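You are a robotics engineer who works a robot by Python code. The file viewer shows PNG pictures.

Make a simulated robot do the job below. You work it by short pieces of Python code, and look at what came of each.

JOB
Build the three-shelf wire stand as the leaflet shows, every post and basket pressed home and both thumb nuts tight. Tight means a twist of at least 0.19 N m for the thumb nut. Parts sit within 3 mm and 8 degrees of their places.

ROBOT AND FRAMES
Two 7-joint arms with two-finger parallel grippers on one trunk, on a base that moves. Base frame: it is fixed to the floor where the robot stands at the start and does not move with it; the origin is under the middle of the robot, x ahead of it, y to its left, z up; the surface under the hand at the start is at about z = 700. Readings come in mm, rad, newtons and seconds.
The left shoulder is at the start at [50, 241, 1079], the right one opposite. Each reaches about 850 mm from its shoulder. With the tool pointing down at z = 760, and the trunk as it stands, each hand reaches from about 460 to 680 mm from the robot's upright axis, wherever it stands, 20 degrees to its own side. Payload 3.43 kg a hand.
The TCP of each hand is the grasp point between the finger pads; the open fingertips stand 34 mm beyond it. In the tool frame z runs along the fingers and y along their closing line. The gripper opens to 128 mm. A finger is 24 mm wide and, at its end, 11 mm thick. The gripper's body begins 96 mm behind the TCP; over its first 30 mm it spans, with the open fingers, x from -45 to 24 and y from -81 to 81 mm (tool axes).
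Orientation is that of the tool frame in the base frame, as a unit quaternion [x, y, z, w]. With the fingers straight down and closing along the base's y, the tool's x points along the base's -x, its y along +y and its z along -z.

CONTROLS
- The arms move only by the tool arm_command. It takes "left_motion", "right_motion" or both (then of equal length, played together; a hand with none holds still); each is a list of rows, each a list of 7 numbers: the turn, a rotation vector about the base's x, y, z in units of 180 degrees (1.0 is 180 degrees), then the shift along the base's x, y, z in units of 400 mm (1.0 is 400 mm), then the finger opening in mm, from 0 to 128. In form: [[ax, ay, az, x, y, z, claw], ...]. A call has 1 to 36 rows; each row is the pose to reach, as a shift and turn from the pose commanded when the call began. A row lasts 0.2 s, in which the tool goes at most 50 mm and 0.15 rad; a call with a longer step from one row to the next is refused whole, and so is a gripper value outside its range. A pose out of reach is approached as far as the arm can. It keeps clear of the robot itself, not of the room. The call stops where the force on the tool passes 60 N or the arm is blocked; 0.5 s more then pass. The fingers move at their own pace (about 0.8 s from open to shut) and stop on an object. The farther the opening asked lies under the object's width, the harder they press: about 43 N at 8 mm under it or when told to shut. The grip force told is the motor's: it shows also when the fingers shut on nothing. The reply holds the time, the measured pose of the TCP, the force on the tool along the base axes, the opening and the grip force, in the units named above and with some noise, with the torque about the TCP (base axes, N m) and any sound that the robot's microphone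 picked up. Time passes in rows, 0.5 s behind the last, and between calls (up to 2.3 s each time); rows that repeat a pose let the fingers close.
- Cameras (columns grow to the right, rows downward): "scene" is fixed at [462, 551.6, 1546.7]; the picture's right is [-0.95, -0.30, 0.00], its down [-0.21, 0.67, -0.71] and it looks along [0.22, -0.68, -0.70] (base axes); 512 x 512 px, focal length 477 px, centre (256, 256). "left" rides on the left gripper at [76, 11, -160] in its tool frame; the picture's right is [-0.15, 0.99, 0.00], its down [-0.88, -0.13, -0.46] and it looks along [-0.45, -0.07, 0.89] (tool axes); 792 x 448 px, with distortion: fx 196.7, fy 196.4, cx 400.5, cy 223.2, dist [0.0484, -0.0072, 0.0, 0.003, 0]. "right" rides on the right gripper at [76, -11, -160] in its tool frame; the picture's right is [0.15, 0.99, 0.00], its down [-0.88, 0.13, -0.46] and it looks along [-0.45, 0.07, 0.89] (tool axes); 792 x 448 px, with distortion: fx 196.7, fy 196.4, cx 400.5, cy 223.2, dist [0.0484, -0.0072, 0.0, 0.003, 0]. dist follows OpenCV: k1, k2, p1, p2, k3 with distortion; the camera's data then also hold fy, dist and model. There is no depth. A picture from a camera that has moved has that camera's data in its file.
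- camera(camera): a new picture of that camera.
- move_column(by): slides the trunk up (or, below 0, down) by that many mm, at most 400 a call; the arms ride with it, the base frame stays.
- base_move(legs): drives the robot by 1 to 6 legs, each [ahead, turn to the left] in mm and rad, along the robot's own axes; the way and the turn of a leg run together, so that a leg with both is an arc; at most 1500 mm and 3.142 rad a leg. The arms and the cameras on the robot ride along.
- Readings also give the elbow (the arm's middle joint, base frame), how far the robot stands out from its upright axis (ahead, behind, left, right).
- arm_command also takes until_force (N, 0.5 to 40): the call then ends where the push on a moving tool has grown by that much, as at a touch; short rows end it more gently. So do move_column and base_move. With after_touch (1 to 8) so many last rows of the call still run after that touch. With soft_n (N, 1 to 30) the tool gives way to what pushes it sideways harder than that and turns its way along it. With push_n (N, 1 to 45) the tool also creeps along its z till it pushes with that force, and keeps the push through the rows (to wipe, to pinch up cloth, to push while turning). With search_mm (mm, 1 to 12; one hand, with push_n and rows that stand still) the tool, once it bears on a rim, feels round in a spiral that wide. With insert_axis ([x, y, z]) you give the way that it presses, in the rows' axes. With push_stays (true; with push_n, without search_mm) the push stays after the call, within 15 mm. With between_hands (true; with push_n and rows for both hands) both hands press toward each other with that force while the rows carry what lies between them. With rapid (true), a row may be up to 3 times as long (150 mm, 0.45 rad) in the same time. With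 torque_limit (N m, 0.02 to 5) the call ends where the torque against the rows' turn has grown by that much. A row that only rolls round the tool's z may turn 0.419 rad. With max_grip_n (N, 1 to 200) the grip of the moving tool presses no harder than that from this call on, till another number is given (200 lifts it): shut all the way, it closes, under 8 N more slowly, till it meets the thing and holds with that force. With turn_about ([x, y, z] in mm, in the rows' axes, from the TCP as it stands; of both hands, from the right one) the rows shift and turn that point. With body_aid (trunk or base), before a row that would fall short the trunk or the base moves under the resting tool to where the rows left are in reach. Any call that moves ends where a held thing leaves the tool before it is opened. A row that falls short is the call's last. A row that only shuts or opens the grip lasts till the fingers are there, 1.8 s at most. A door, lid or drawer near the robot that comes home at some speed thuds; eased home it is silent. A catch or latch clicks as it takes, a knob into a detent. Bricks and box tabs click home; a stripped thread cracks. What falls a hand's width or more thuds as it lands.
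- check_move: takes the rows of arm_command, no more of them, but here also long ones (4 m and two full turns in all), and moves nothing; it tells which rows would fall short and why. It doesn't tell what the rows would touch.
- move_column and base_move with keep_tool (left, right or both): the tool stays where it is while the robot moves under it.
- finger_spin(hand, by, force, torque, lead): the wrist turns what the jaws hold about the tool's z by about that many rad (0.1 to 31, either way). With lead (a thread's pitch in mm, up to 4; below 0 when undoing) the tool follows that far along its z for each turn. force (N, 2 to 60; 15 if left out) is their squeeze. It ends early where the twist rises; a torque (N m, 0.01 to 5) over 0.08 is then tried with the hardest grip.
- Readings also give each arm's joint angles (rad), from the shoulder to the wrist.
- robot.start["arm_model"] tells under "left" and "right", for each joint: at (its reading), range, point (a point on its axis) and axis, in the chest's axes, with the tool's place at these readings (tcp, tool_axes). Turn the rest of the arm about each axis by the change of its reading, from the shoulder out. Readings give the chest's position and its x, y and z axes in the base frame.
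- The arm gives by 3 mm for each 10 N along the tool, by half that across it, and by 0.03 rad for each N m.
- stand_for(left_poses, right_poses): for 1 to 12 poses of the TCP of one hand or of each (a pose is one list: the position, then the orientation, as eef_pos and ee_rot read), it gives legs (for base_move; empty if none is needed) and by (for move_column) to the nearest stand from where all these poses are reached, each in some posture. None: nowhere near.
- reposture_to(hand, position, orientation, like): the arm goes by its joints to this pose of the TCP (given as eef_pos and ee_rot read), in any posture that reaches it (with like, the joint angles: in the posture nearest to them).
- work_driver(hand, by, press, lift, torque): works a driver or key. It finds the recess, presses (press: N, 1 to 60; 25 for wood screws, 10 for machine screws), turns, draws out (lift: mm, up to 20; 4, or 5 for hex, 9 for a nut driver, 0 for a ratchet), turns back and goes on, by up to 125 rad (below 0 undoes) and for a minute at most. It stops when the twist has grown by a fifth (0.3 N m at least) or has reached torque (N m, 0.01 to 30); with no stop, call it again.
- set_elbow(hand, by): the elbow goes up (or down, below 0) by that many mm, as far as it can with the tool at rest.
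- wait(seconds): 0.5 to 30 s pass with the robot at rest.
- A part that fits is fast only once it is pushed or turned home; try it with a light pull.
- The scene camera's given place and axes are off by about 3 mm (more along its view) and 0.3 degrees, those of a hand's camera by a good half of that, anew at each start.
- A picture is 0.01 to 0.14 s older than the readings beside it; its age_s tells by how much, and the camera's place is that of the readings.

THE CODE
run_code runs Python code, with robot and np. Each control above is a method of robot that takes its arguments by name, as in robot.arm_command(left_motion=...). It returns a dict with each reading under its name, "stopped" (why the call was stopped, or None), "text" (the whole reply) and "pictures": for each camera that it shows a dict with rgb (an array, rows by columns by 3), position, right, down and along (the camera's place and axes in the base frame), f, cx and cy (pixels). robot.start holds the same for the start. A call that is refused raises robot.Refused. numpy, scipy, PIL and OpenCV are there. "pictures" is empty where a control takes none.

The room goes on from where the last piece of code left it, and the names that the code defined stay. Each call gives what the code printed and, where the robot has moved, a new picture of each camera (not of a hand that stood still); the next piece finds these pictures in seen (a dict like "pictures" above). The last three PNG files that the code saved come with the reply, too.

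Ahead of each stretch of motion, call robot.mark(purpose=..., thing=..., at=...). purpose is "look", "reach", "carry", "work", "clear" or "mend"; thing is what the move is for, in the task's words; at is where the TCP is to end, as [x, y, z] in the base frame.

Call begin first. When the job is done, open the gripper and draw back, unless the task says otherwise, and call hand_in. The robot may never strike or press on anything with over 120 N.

Request:
begin()

```text
The code runs in /workdir/runs/start0.
time: 0.0
left_eef_pos: [367.2, -64.7, 988.6]
left_ee_rot: [0.001, 1.0, 0.0, 0.0]
left_wrist_force: [0.7, 0.5, 0.2]
left_torque: [0.01, -0.02, 0.0]
left_gripper_width: 128.2
left_gripper_force: 0.0
left_joint angles: [1.71, -0.009, -1.25, 1.548, 1.71, -1.89, 1.602]
left_elbow: [353.0, 220.2, 1125.4]
right_eef_pos: [341.7, -374.1, 1014.9]
right_ee_rot: [0.0, 1.0, 0.0, 0.0]
right_wrist_force: [0.0, -1.1, 0.8]
right_torque: [-0.01, -0.03, 0.01]
right_gripper_width: 128.0
right_gripper_force: 0.0
right_joint angles: [-0.093, 2.009, 0.419, 1.993, -1.044, 1.655, -2.581]
right_elbow: [80.8, -517.1, 1215.2]
trunk travel left (down, up): [-250.0, 151.0]
robot x, y, heading: [-1.0, -1.0, -0.007]
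stands out: [420.0, 280.0, 296.0, 591.0]
chest position: [-0.5, -0.0, 1078.3]
chest axes: [[1.0, 0.0, 0.0], [0.0, 1.0, 0.0], [0.0, 0.0, 1.0]]
at 0 s; pictures: scene, right, left
```

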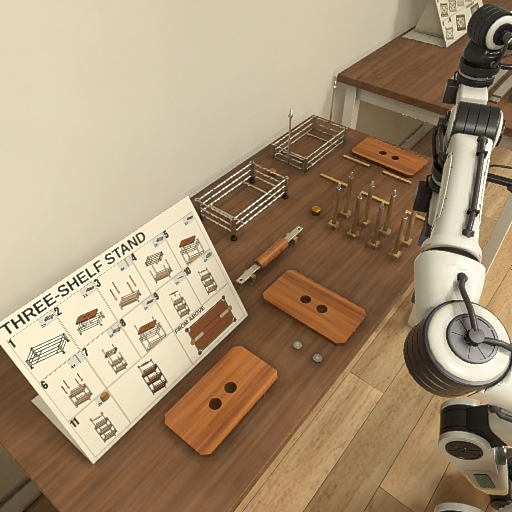

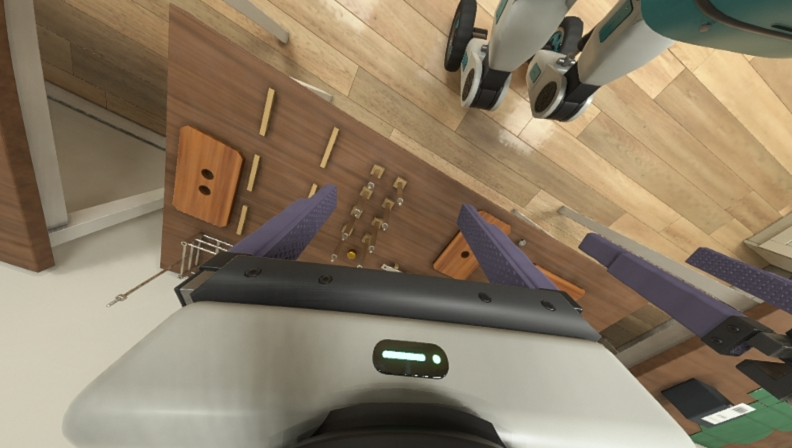

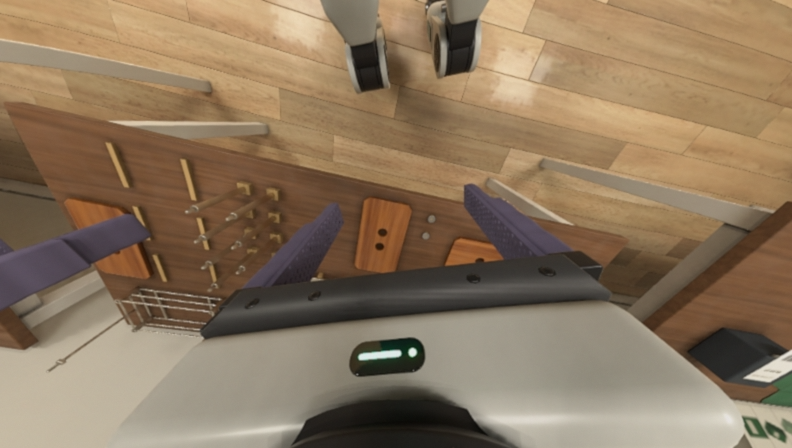

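```python
from PIL import Image
import numpy as np, cv2, os
print(os.getcwd())
print(robot.start.keys())
P=robot.start['pictures']
for k,v in P.items():
    print(k,{a:(b if a!='rgb' else b.shape) for a,b in v.items()})
print(robot.start['arm_model'])
def crop(img,box,s,name):
    im=Image.fromarray(np.asarray(img).astype(np.uint8)).crop(box)
    im=im.resize((int(im.width*s),int(im.height*s)),Image.LANCZOS); im.save(name)
crop(P['scene']['rgb'],(0,190,260,470),4,'a.png')
crop(P['scene']['rgb'],(180,90,450,290),4.5,'b.png')
crop(P['scene']['rgb'],(150,210,400,470),4,'c.png')
```

```text
/workdir/runs/start0
dict_keys(['stopped', 'text', 'time', 'left_eef_pos', 'left_ee_rot', 'left_wrist_force', 'left_torque', 'left_gripper_width', 'left_gripper_force', 'left_joint angles', 'left_elbow', 'right_eef_pos', 'right_ee_rot', 'right_wrist_force', 'right_torque', 'right_gripper_width', 'right_gripper_force', 'right_joint angles', 'right_elbow', 'trunk travel left (down, up)', 'robot x, y, heading', 'stands out', 'chest position', 'chest axes', 'pictures', 'arm_model'])
scene {'position': array([ 462. ,  551.6, 1546.7]), 'right': array([-0.9527, -0.3039,  0.    ]), 'down': array([-0.2133,  0.6686, -0.7124]), 'along': array([ 0.2165, -0.6787, -0.7018]), 'f': 476.7, 'cx': 256.0, 'cy': 256.0, 'age_s': 0.025, 'rgb': (512, 512, 3)}
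right {'position': array([ 265.4, -384.4, 1174.3]), 'right': array([-0.1446,  0.9895, -0.0012]), 'down': array([0.8807, 0.1292, 0.4556]), 'along': array([ 0.451 ,  0.0648, -0.8902]), 'f': 196.7, 'cx': 400.5, 'cy': 223.2, 'fy': 196.4, 'dist': array([ 0.0484, -0.0072,  0.    ,  0.003 ,  0.    ]), 'model': 'radial', 'age_s': 0.024, 'rgb': (448, 792, 3)}
left {'position': array([ 291.5,  -54.5, 1148.3]), 'right': array([1.462e-01, 9.892e-01, 1.000e-04]), 'down': array([ 0.8808, -0.1302,  0.4552]), 'along': array([ 0.4503, -0.0664, -0.8904]), 'f': 196.7, 'cx': 400.5, 'cy': 223.2, 'fy': 196.4, 'dist': array([ 0.0484, -0.0072,  0.    ,  0.003 ,  0.    ]), 'model': 'radial', 'age_s': 0.024, 'rgb': (448, 792, 3)}
{'left': {'at': [1.71077, -0.00785, -1.25, 1.54828, 1.71077, -1.89072, 1.60134], 'range': [[-1.15192, 2.96706], [-0.40143, 2.56563], [-2.56563, 2.56563], [0.03491, 2.51327], [-2.86234, 2.86234], [-2.00713, 2.00713], [-3.00197, 3.00197]], 'point': [[50.0, 176.7, 0.0], [50.0, 241.1, 0.0], [142.1, 240.4, 13.0], [355.9, 219.7, 49.5], [373.0, 128.9, 82.3], [367.0, -64.7, 146.4], [367.0, -64.7, 91.4]], 'axis': [[0.0, -1.0, 0.0], [-0.1396, 0.0, 0.9902], [-0.9902, 0.0079, -0.1395], [0.13, -0.3154, -0.94], [0.0291, 0.9489, -0.3143], [-0.9995, 0.0307, 0.0], [0.0, -0.0001, 1.0]], 'slides': [False, False, False, False, False, False, False], 'tcp': [367.0, -64.6, -89.6], 'tool_axes': [[-1.0, 0.0001, 0.0], [0.0001, 1.0, 0.0001], [0.0, 0.0001, -1.0]]}, 'right': {'at': [-0.0918, 2.00905, 0.41818, 1.99282, -1.04406, 1.6551, -2.58169], 'range': [[-1.15192, 2.96706], [-0.40143, 2.56563], [-2.56563, 2.56563], [0.03491, 2.51327], [-2.86234, 2.86234], [-2.00713, 2.00713], [-3.00197, 3.00197]], 'point': [[50.0, -176.8, 0.0], [50.0, -241.2, 0.0], [53.6, -325.4, 39.3], [80.9, -518.4, 136.7], [170.5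, -482.8, 154.8], [342.9, -375.1, 172.1], [342.9, -375.1, 117.1]], 'axis': [[0.0, -1.0, 0.0], [-0.9958, 0.0, 0.0916], [0.0389, -0.9055, 0.4226], [-0.3286, 0.3879, 0.8612], [0.845, 0.5281, 0.0845], [-0.5299, 0.848, -0.0003], [0.0004, -0.0001, -1.0]], 'slides': [False, False, False, False, False, False, False], 'tcp': [343.0, -375.1, -63.9], 'tool_axes': [[-1.0, 0.0013, -0.0004], [0.0013, 1.0, -0.0001], [0.0004, -0.0001, -1.0]]}}
at 0 s; pictures: a.png, b.png, c.png
```

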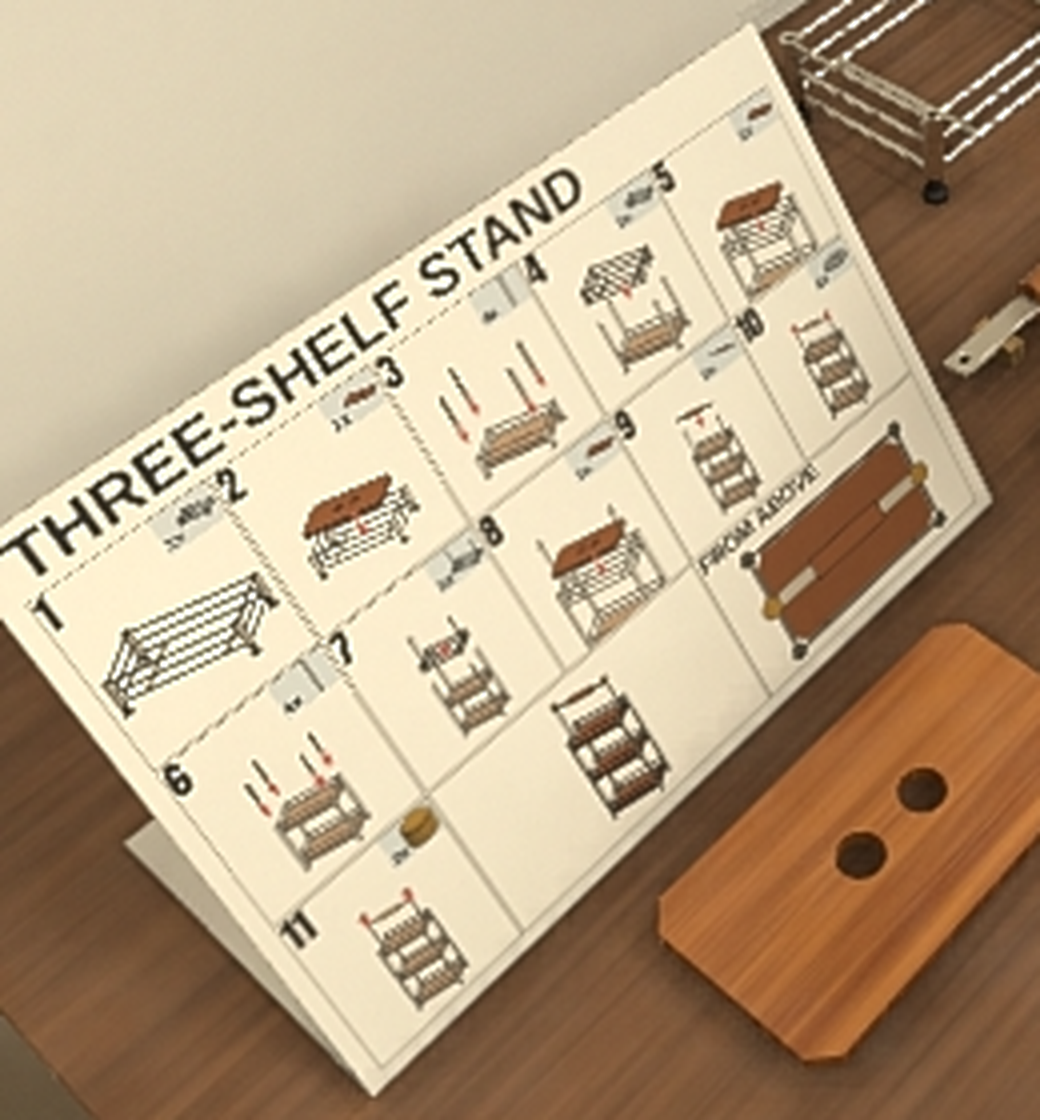

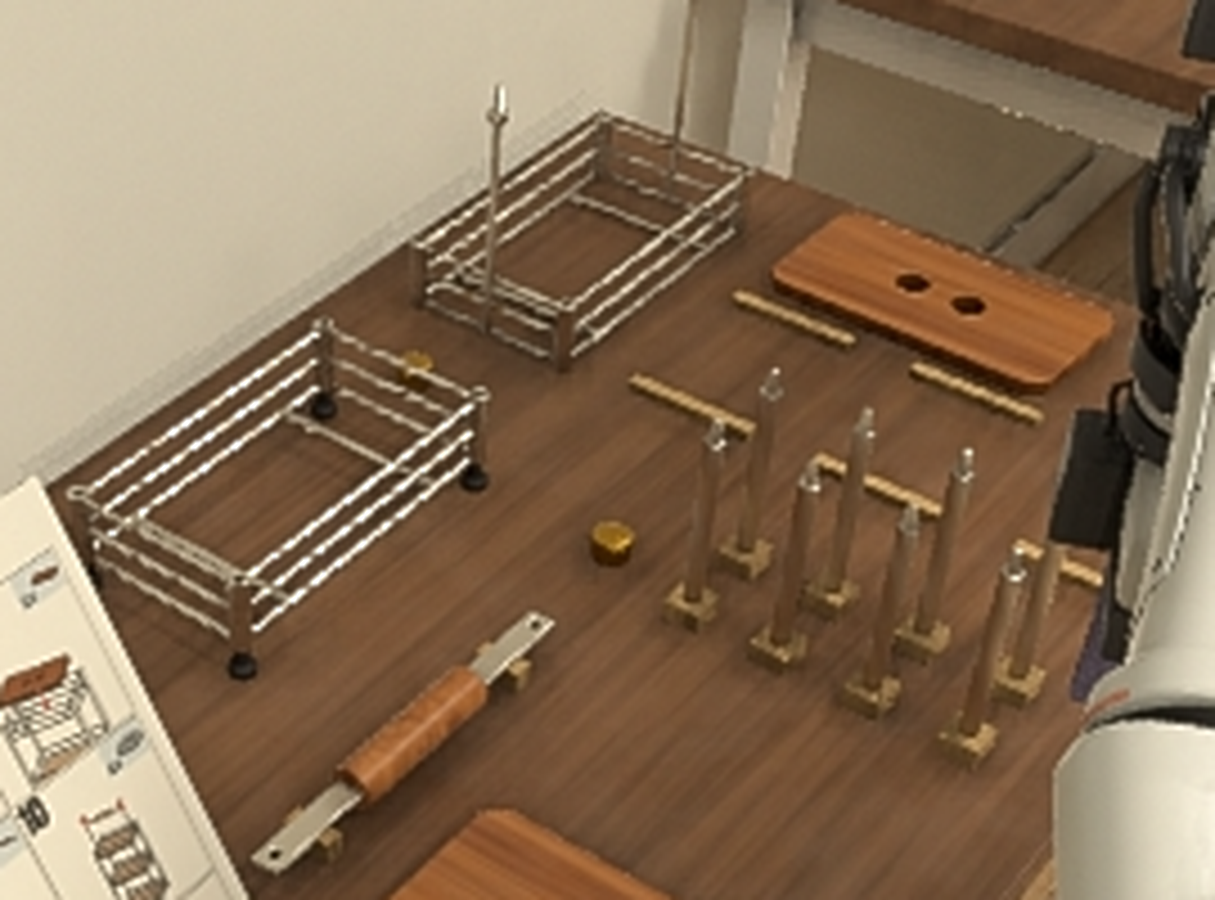

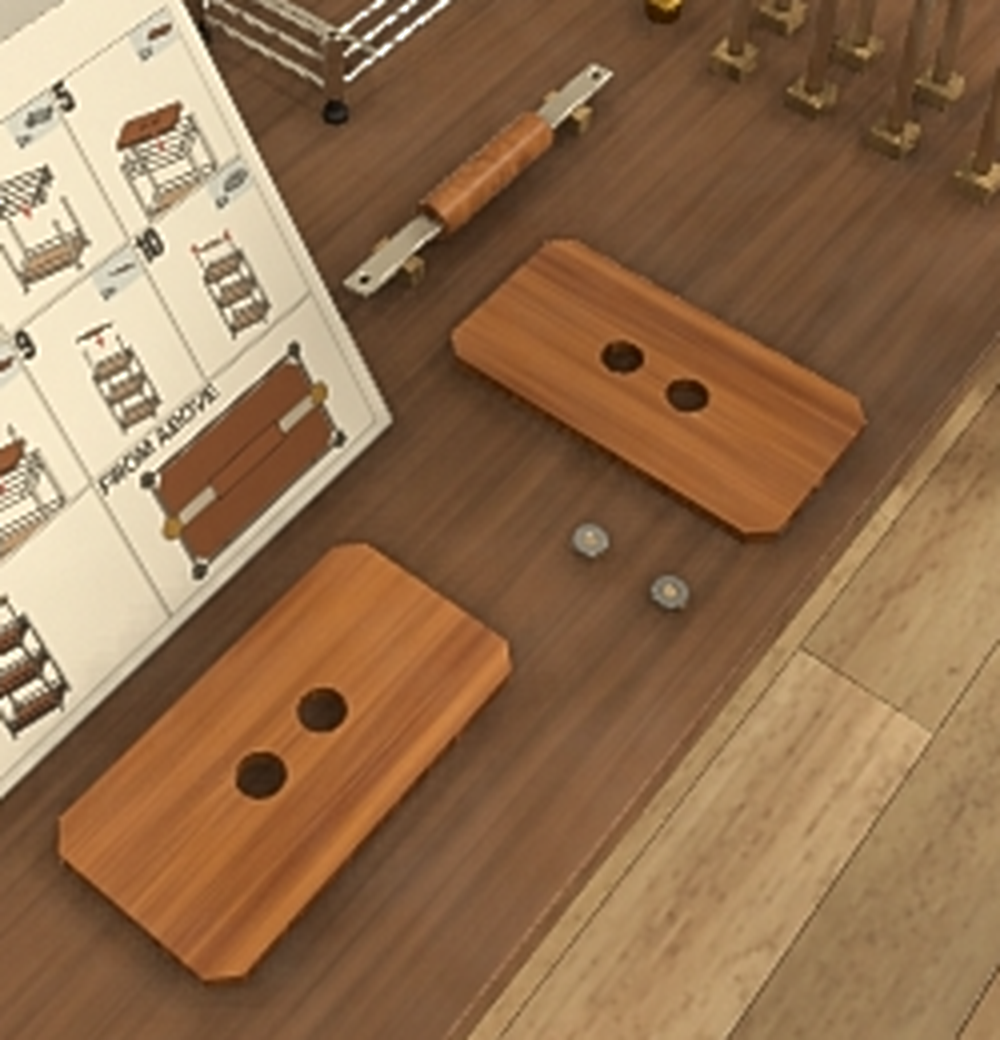

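```python
def avg_cam(cam,n=8):
    ims=[]
    for i in range(n):
        r=robot.camera(camera=cam); p=r['pictures'][cam]; ims.append(p['rgb'].astype(float))
    p=dict(p); p['rgb']=np.clip(np.mean(ims,0),0,255).astype(np.uint8); return p
def proj(p,X):
    X=np.atleast_2d(np.array(X,float))-p['position']
    x=X@p['right']; y=X@p['down']; z=X@p['along']
    x=x/z;y=y/z
    if 'dist' in p:
        k1,k2,p1,p2,k3=p['dist']; r2=x*x+y*y
        rad=1+k1*r2+k2*r2**2+k3*r2**3
        xd=x*rad+2*p1*x*y+p2*(r2+2*x*x); yd=y*rad+p1*(r2+2*y*y)+2*p2*x*y
        x,y=xd,yd
    return np.stack([p['f']*x+p['cx'],p.get('fy',p['f'])*y+p['cy']],1)
def ray(p,u,v):
    xd=(u-p['cx'])/p['f']; yd=(v-p['cy'])/p.get('fy',p['f'])
    x,y=xd,yd
    if 'dist' in p:
        k1,k2,p1,p2,k3=p['dist']
        for i in range(60):
            r2=x*x+y*y; rad=1+k1*r2+k2*r2**2+k3*r2**3
            x=(xd-2*p1*x*y-p2*(r2+2*x*x))/rad; y=(yd-p1*(r2+2*y*y)-2*p2*x*y)/rad
    d=x*p['right']+y*p['down']+p['along']; return d/np.linalg.norm(d)
def bp(p,u,v,z):
    d=ray(p,u,v); t=(z-p['position'][2])/d[2]; return p['position']+t*d
def tri(obs):
    A=np.zeros((3,3));b=np.zeros(3)
    for p,u,v in obs:
        d=ray(p,u,v);M=np.eye(3)-np.outer(d,d);A+=M;b+=M@p['position']
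    X=np.linalg.solve(A,b)
    return X,[np.round(proj(p,X)[0]-[u,v],1) for p,u,v in obs]
def ortho(p,z,x0,x1,y0,y1,s=1.0,name=None,grid=50):
    # image: up = +x, left = +y
    xs=np.arange(x1,x0,-1/s); ys=np.arange(y1,y0,-1/s)
    Y,X=np.meshgrid(ys,xs); pts=np.stack([X.ravel(),Y.ravel(),np.full(X.size,z)],1)
    uv=proj(p,pts).astype(np.float32)
    dep=(pts-p['position'])@p['along']
    rr=np.linalg.norm((pts-p['position'])-np.outer(dep,p['along']),axis=1)/np.maximum(dep,1e-6)
    uv[(dep<1)|(rr>2.4)]=-10
    im=cv2.remap(np.ascontiguousarray(p['rgb']),uv[:,0].reshape(X.shape),uv[:,1].reshape(X.shape),cv2.INTER_CUBIC)
    if grid:
        for gx in np.arange(np.ceil(x0/grid)*grid,x1,grid):
            r=int(round((x1-gx)*s)); cv2.line(im,(0,r),(12,r),(0,255,255),1); cv2.putText(im,str(int(gx)),(14,r+4),0,0.4,(0,255,255),1)
            for gy in np.arange(np.ceil(y0/grid)*grid,y1,grid):
                c=int(round((y1-gy)*s)); cv2.circle(im,(c,r),1,(0,255,255),-1)
        for gy in np.arange(np.ceil(y0/grid)*grid,y1,grid):
            c=int(round((y1-gy)*s)); cv2.line(im,(c,0),(c,10),(0,255,255),1); cv2.putText(im,str(int(gy)),(c-14,22),0,0.35,(0,255,255),1)
    if name: Image.fromarray(im).save(name)
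    return im
S0=avg_cam('scene',12); L0=avg_cam('left',6); R0=avg_cam('right',6)
ortho(S0,700,250,1000,-900,500,1.0,'a.png')
crop(R0['rgb'],(130,0,620,320),3,'b.png')
crop(L0['rgb'],(0,80,640,400),2.4,'c.png')
```

```text
at 0 s; pictures: a.png, b.png, c.png
```

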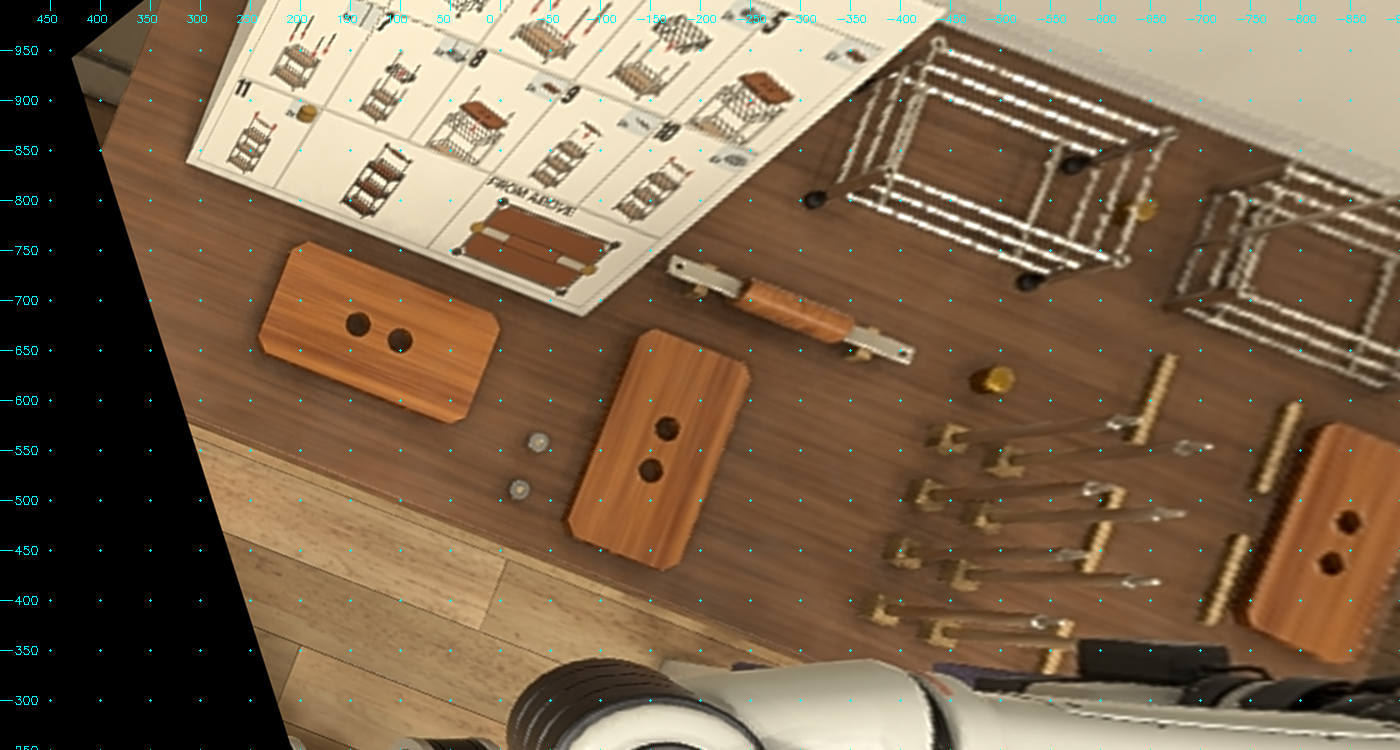

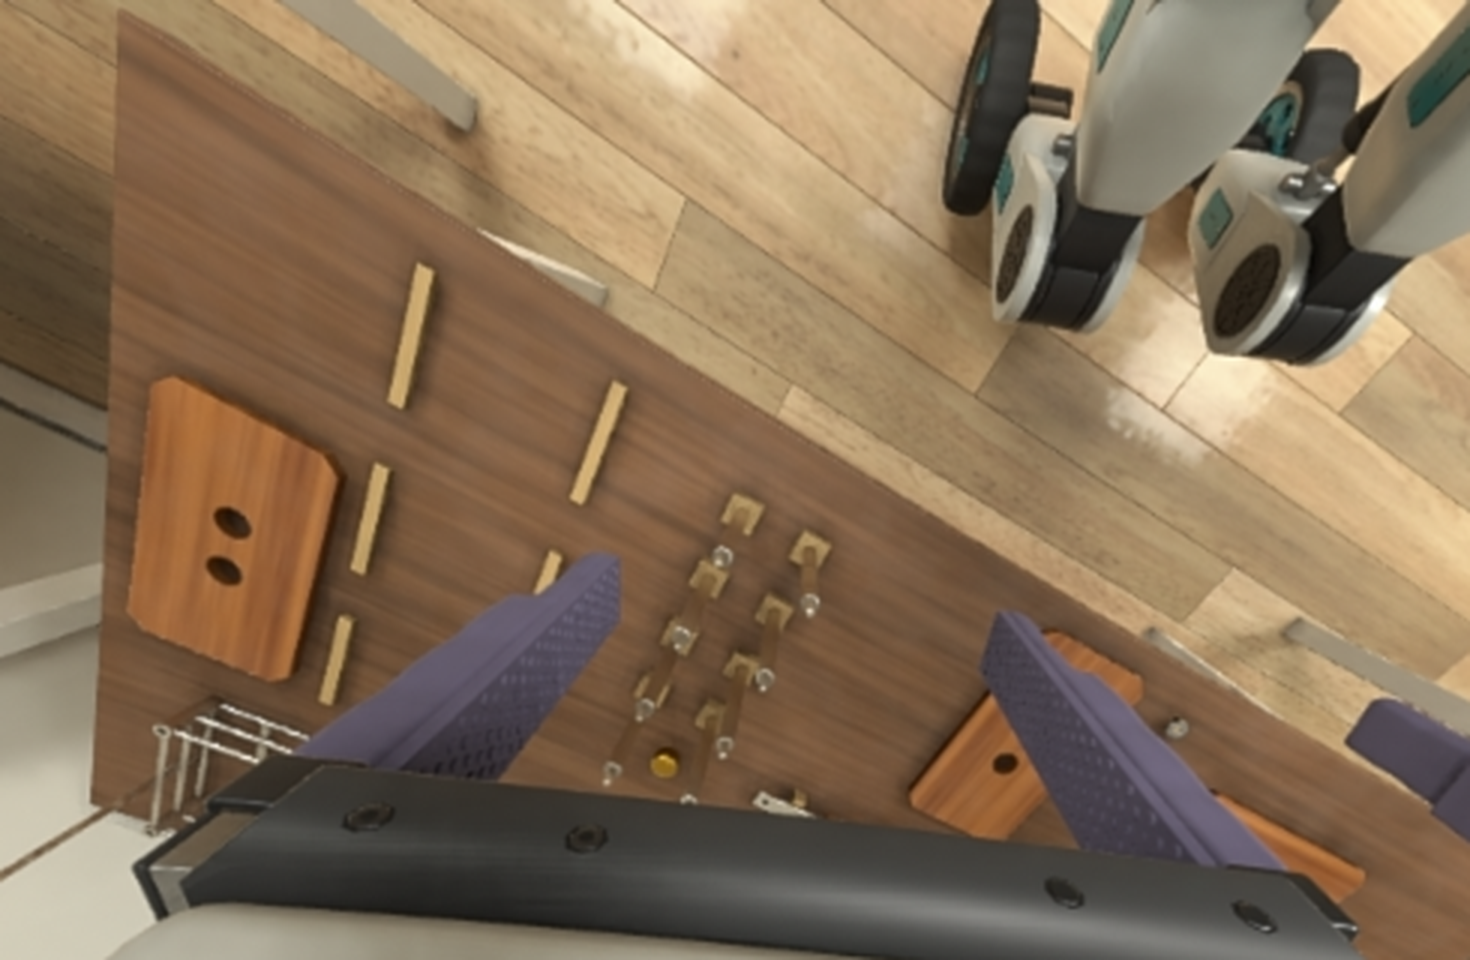

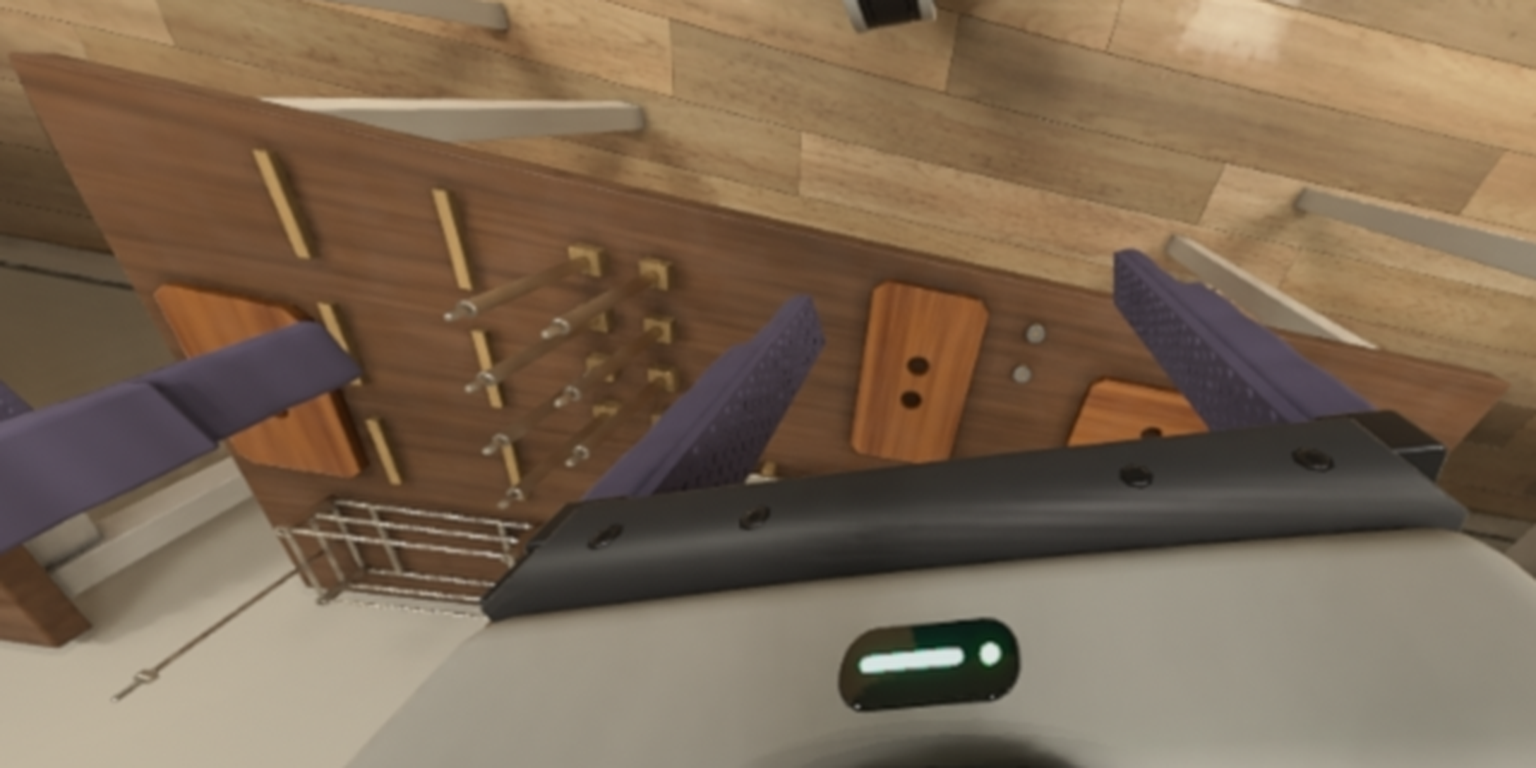

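```python
BL=bp(S0,93.5,464,700);BR=bp(S0,248,315,700);print(BL,BR,np.linalg.norm(BL-BR))
e=(BR-BL)/np.linalg.norm(BR-BL)
# top right: on the ray, perpendicular to the bottom edge
d=ray(S0,188,196); t=((BR-S0['position'])@e)/(d@e); TR=S0['position']+t*d; print(TR,np.linalg.norm(TR-BR))
up=(TR-BR)
W,H=1700,int(1700*np.linalg.norm(up)/np.linalg.norm(BR-BL))
a,b=np.meshgrid(np.linspace(0,1,W),np.linspace(1,0,H))
pts=BL+a.reshape(-1,1)*(BR-BL)+b.reshape(-1,1)*up
uv=proj(S0,pts).astype(np.float32)
im=cv2.remap(S0['rgb'],uv[:,0].reshape(H,W),uv[:,1].reshape(H,W),cv2.INTER_LANCZOS4)
Image.fromarray(im).save('a.png')
crop(S0['rgb'],(180,90,370,250),7,'b.png')
Image.fromarray(S0['rgb']).resize((1280,1280),Image.LANCZOS).save('c.png')
```

```text
[836.74558704 314.66413137 700.        ] [682.88787911 -81.67787306 700.        ] 425.1578280685805
[ 824.84492223 -136.78478838  961.04100014] 302.2101552919836
at 0 s; pictures: a.png, b.png, c.png
```

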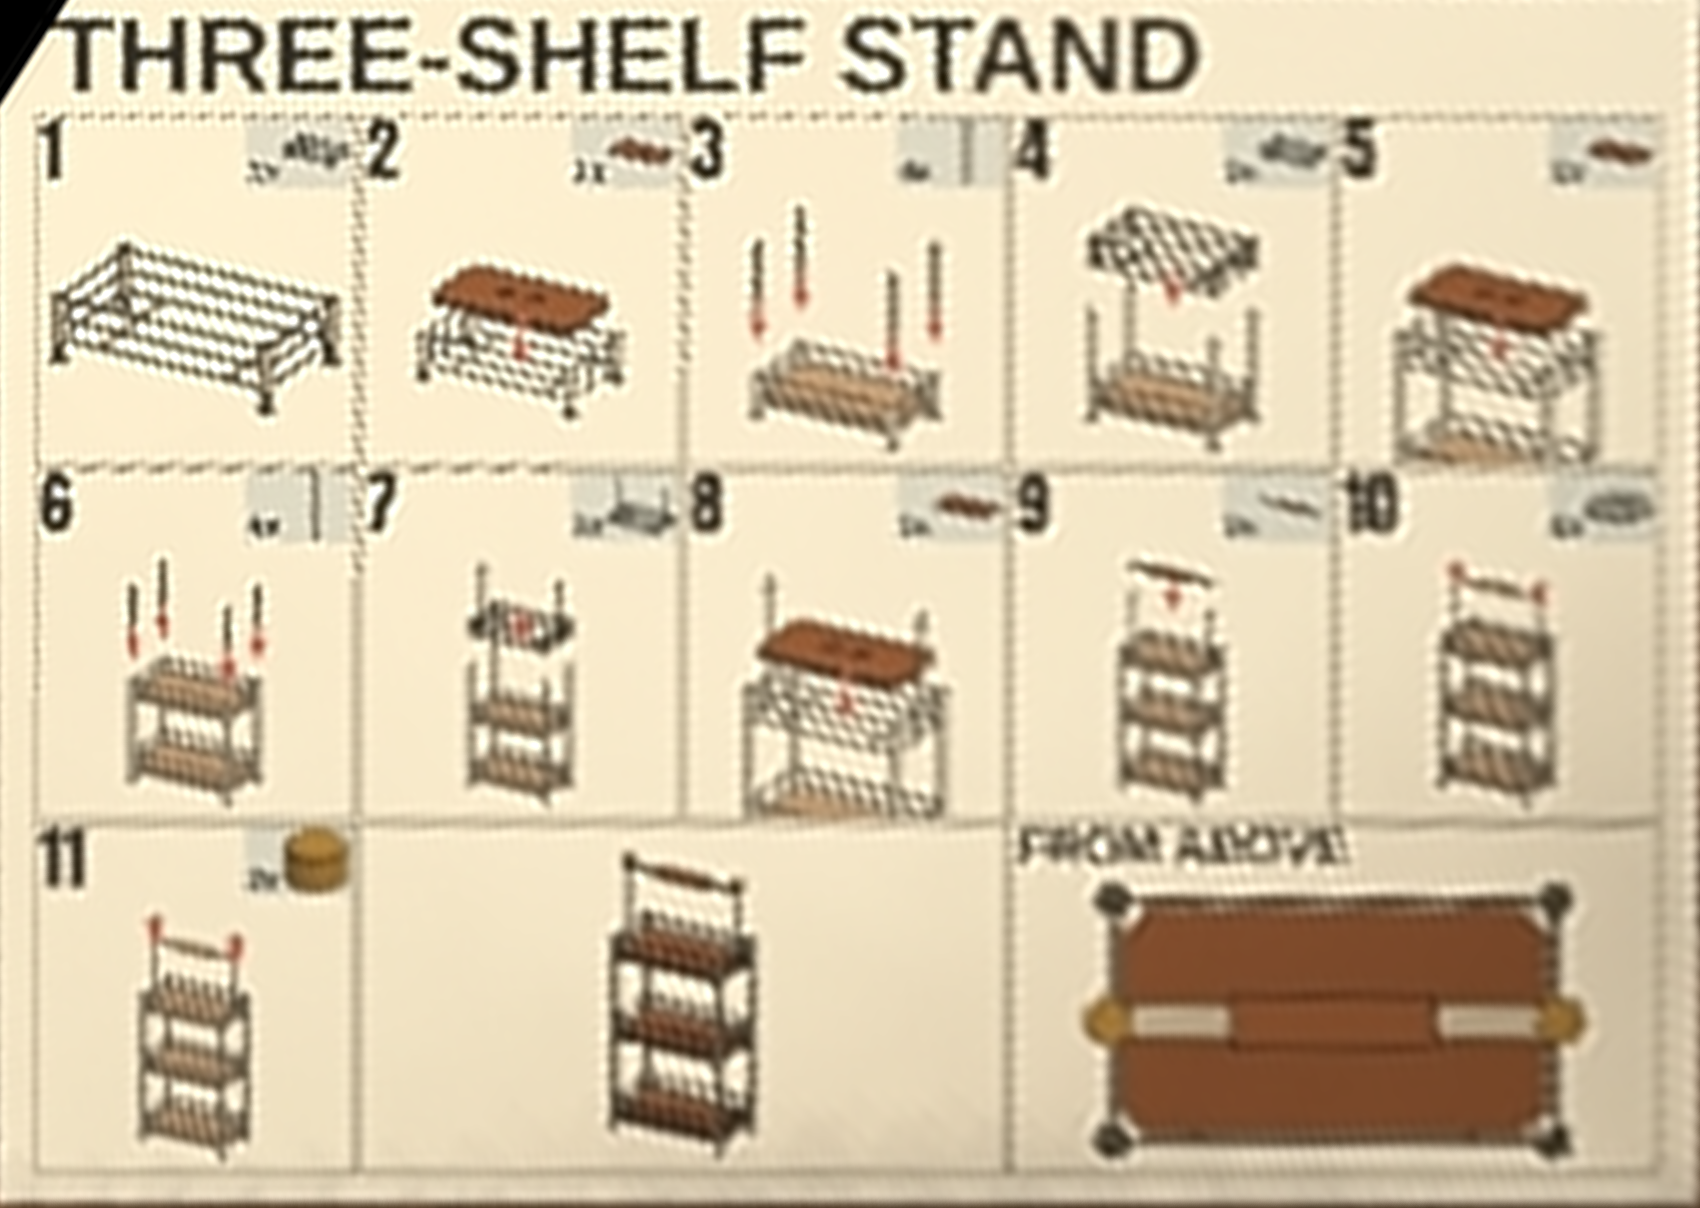

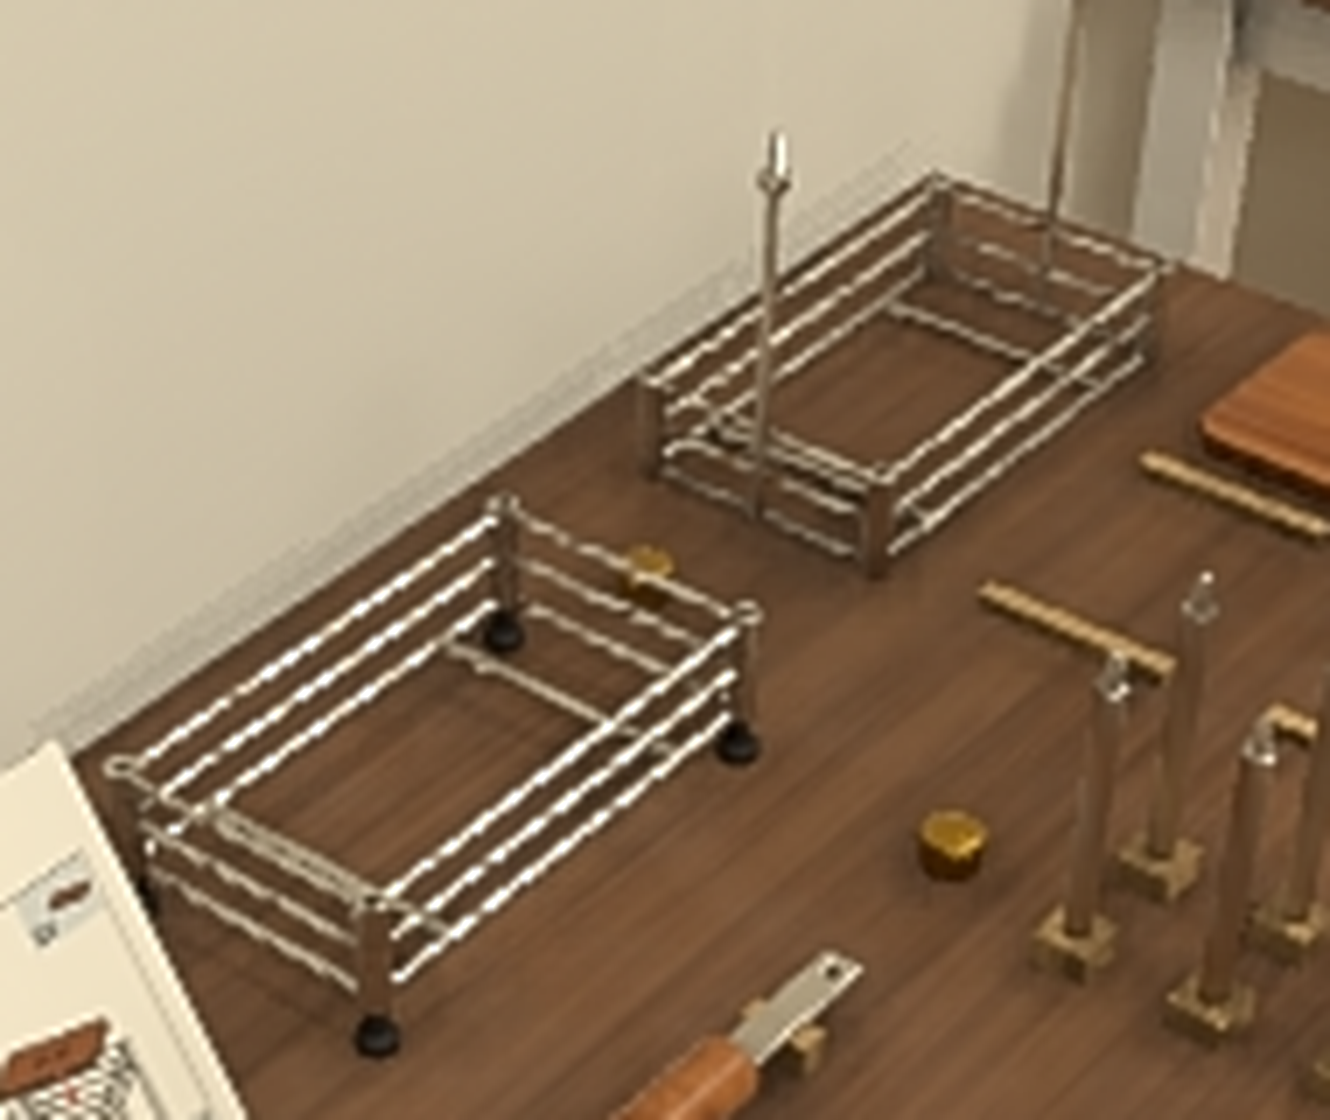

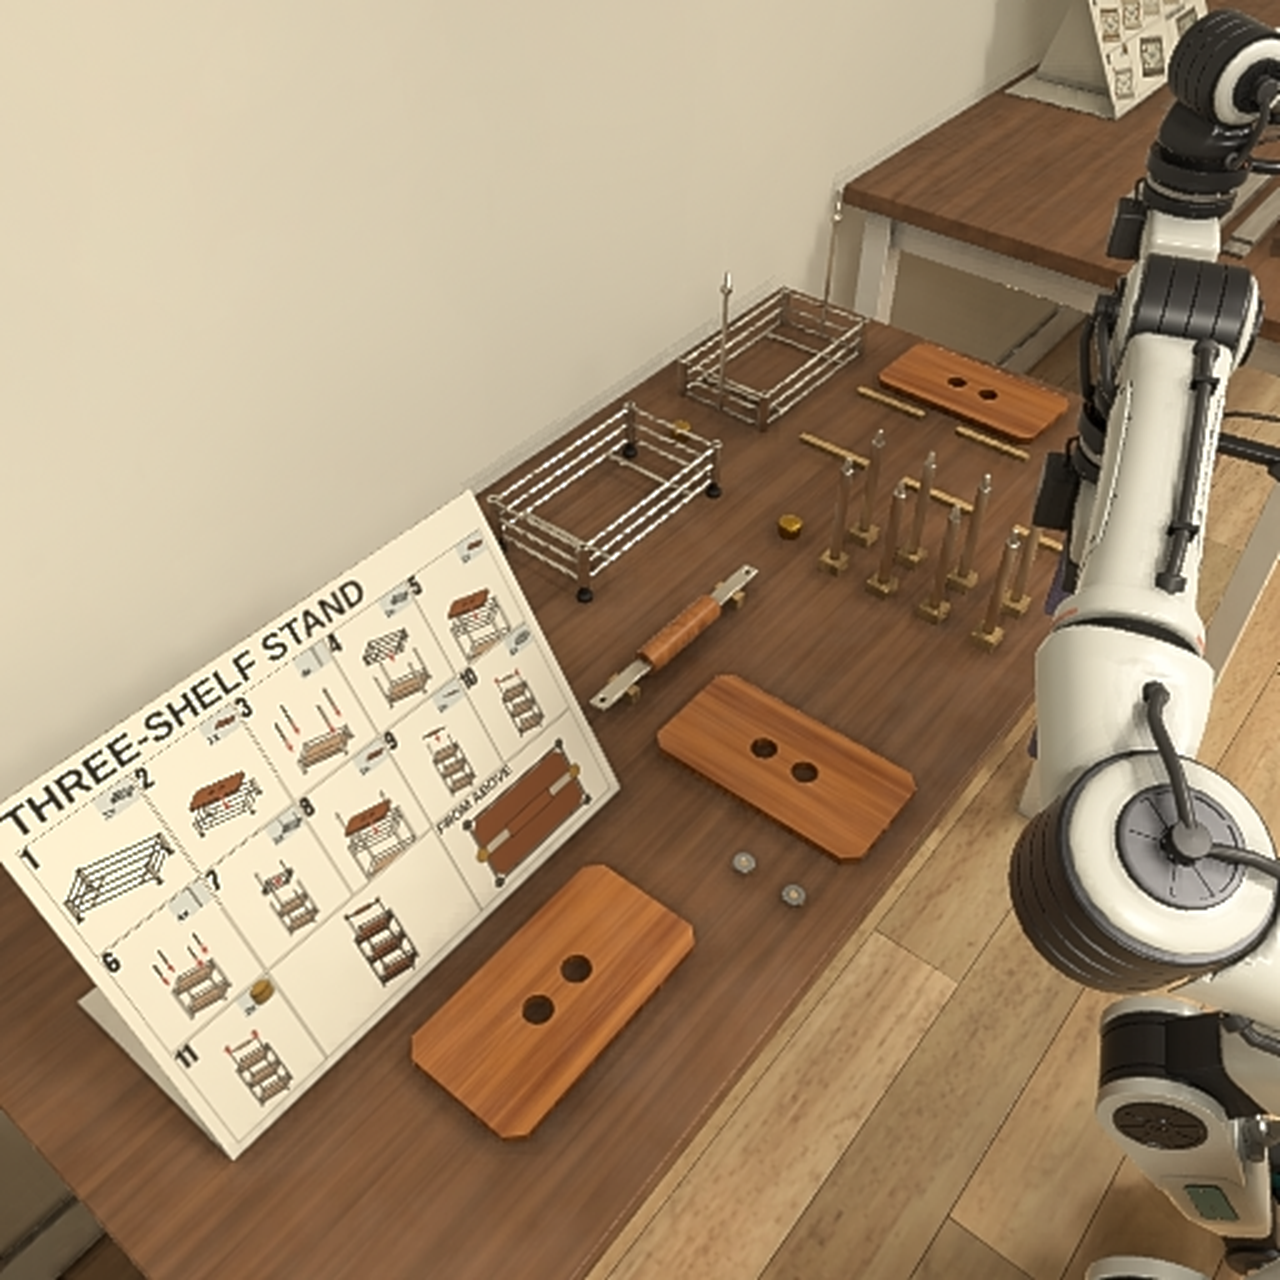

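```python
def zoom(p,box,s,name=None,pts=None,step=10,lines=None,gamma=1.0):
    img=p['rgb'] if isinstance(p,dict) else p
    x0,y0,x1,y1=[int(round(b)) for b in box]
    M=np.array([[s,0,(-x0+0.5)*s-0.5],[0,s,(-y0+0.5)*s-0.5]],float)
    im=cv2.warpAffine(np.ascontiguousarray(img),M,(int((x1-x0)*s),int((y1-y0)*s)),flags=cv2.INTER_CUBIC)
    if gamma!=1: im=(255*(im/255.)**gamma).astype(np.uint8)
    f=lambda u,v:(int(round((u-x0+0.5)*s-0.5)),int(round((v-y0+0.5)*s-0.5)))
    if step:
        for u in range(int(np.ceil(x0/step)*step),x1,step):
            c=f(u,0)[0]; cv2.line(im,(c,0),(c,8),(0,255,255),1); cv2.putText(im,str(u),(c-12,20),0,0.38,(0,255,255),1)
        for v in range(int(np.ceil(y0/step)*step),y1,step):
            r=f(0,v)[1]; cv2.line(im,(0,r),(8,r),(0,255,255),1); cv2.putText(im,str(v),(10,r+4),0,0.38,(0,255,255),1)
    if lines is not None:
        for L in lines:
            q=np.array([[(u-x0+0.5)*s-0.5,(v-y0+0.5)*s-0.5] for u,v in L])
            if np.all(np.abs(q)<1e4): cv2.polylines(im,[np.round(q*16).astype(np.int32)],False,(0,255,0),1,cv2.LINE_AA,4)
    if pts is not None:
        for u,v in pts:
            if abs(u)<1e4 and abs(v)<1e4: cv2.drawMarker(im,f(u,v),(255,0,255),cv2.MARKER_CROSS,9,1)
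    if name: Image.fromarray(im).save(name)
    return im
zoom(S0,(305,160,425,265),10,'a.png')
zoom(R0,(320,155,420,275),9,'b.png')
zoom(L0,(175,170,295,300),9,'c.png')
```

```text
at 0 s; pictures: a.png, b.png, c.png
```

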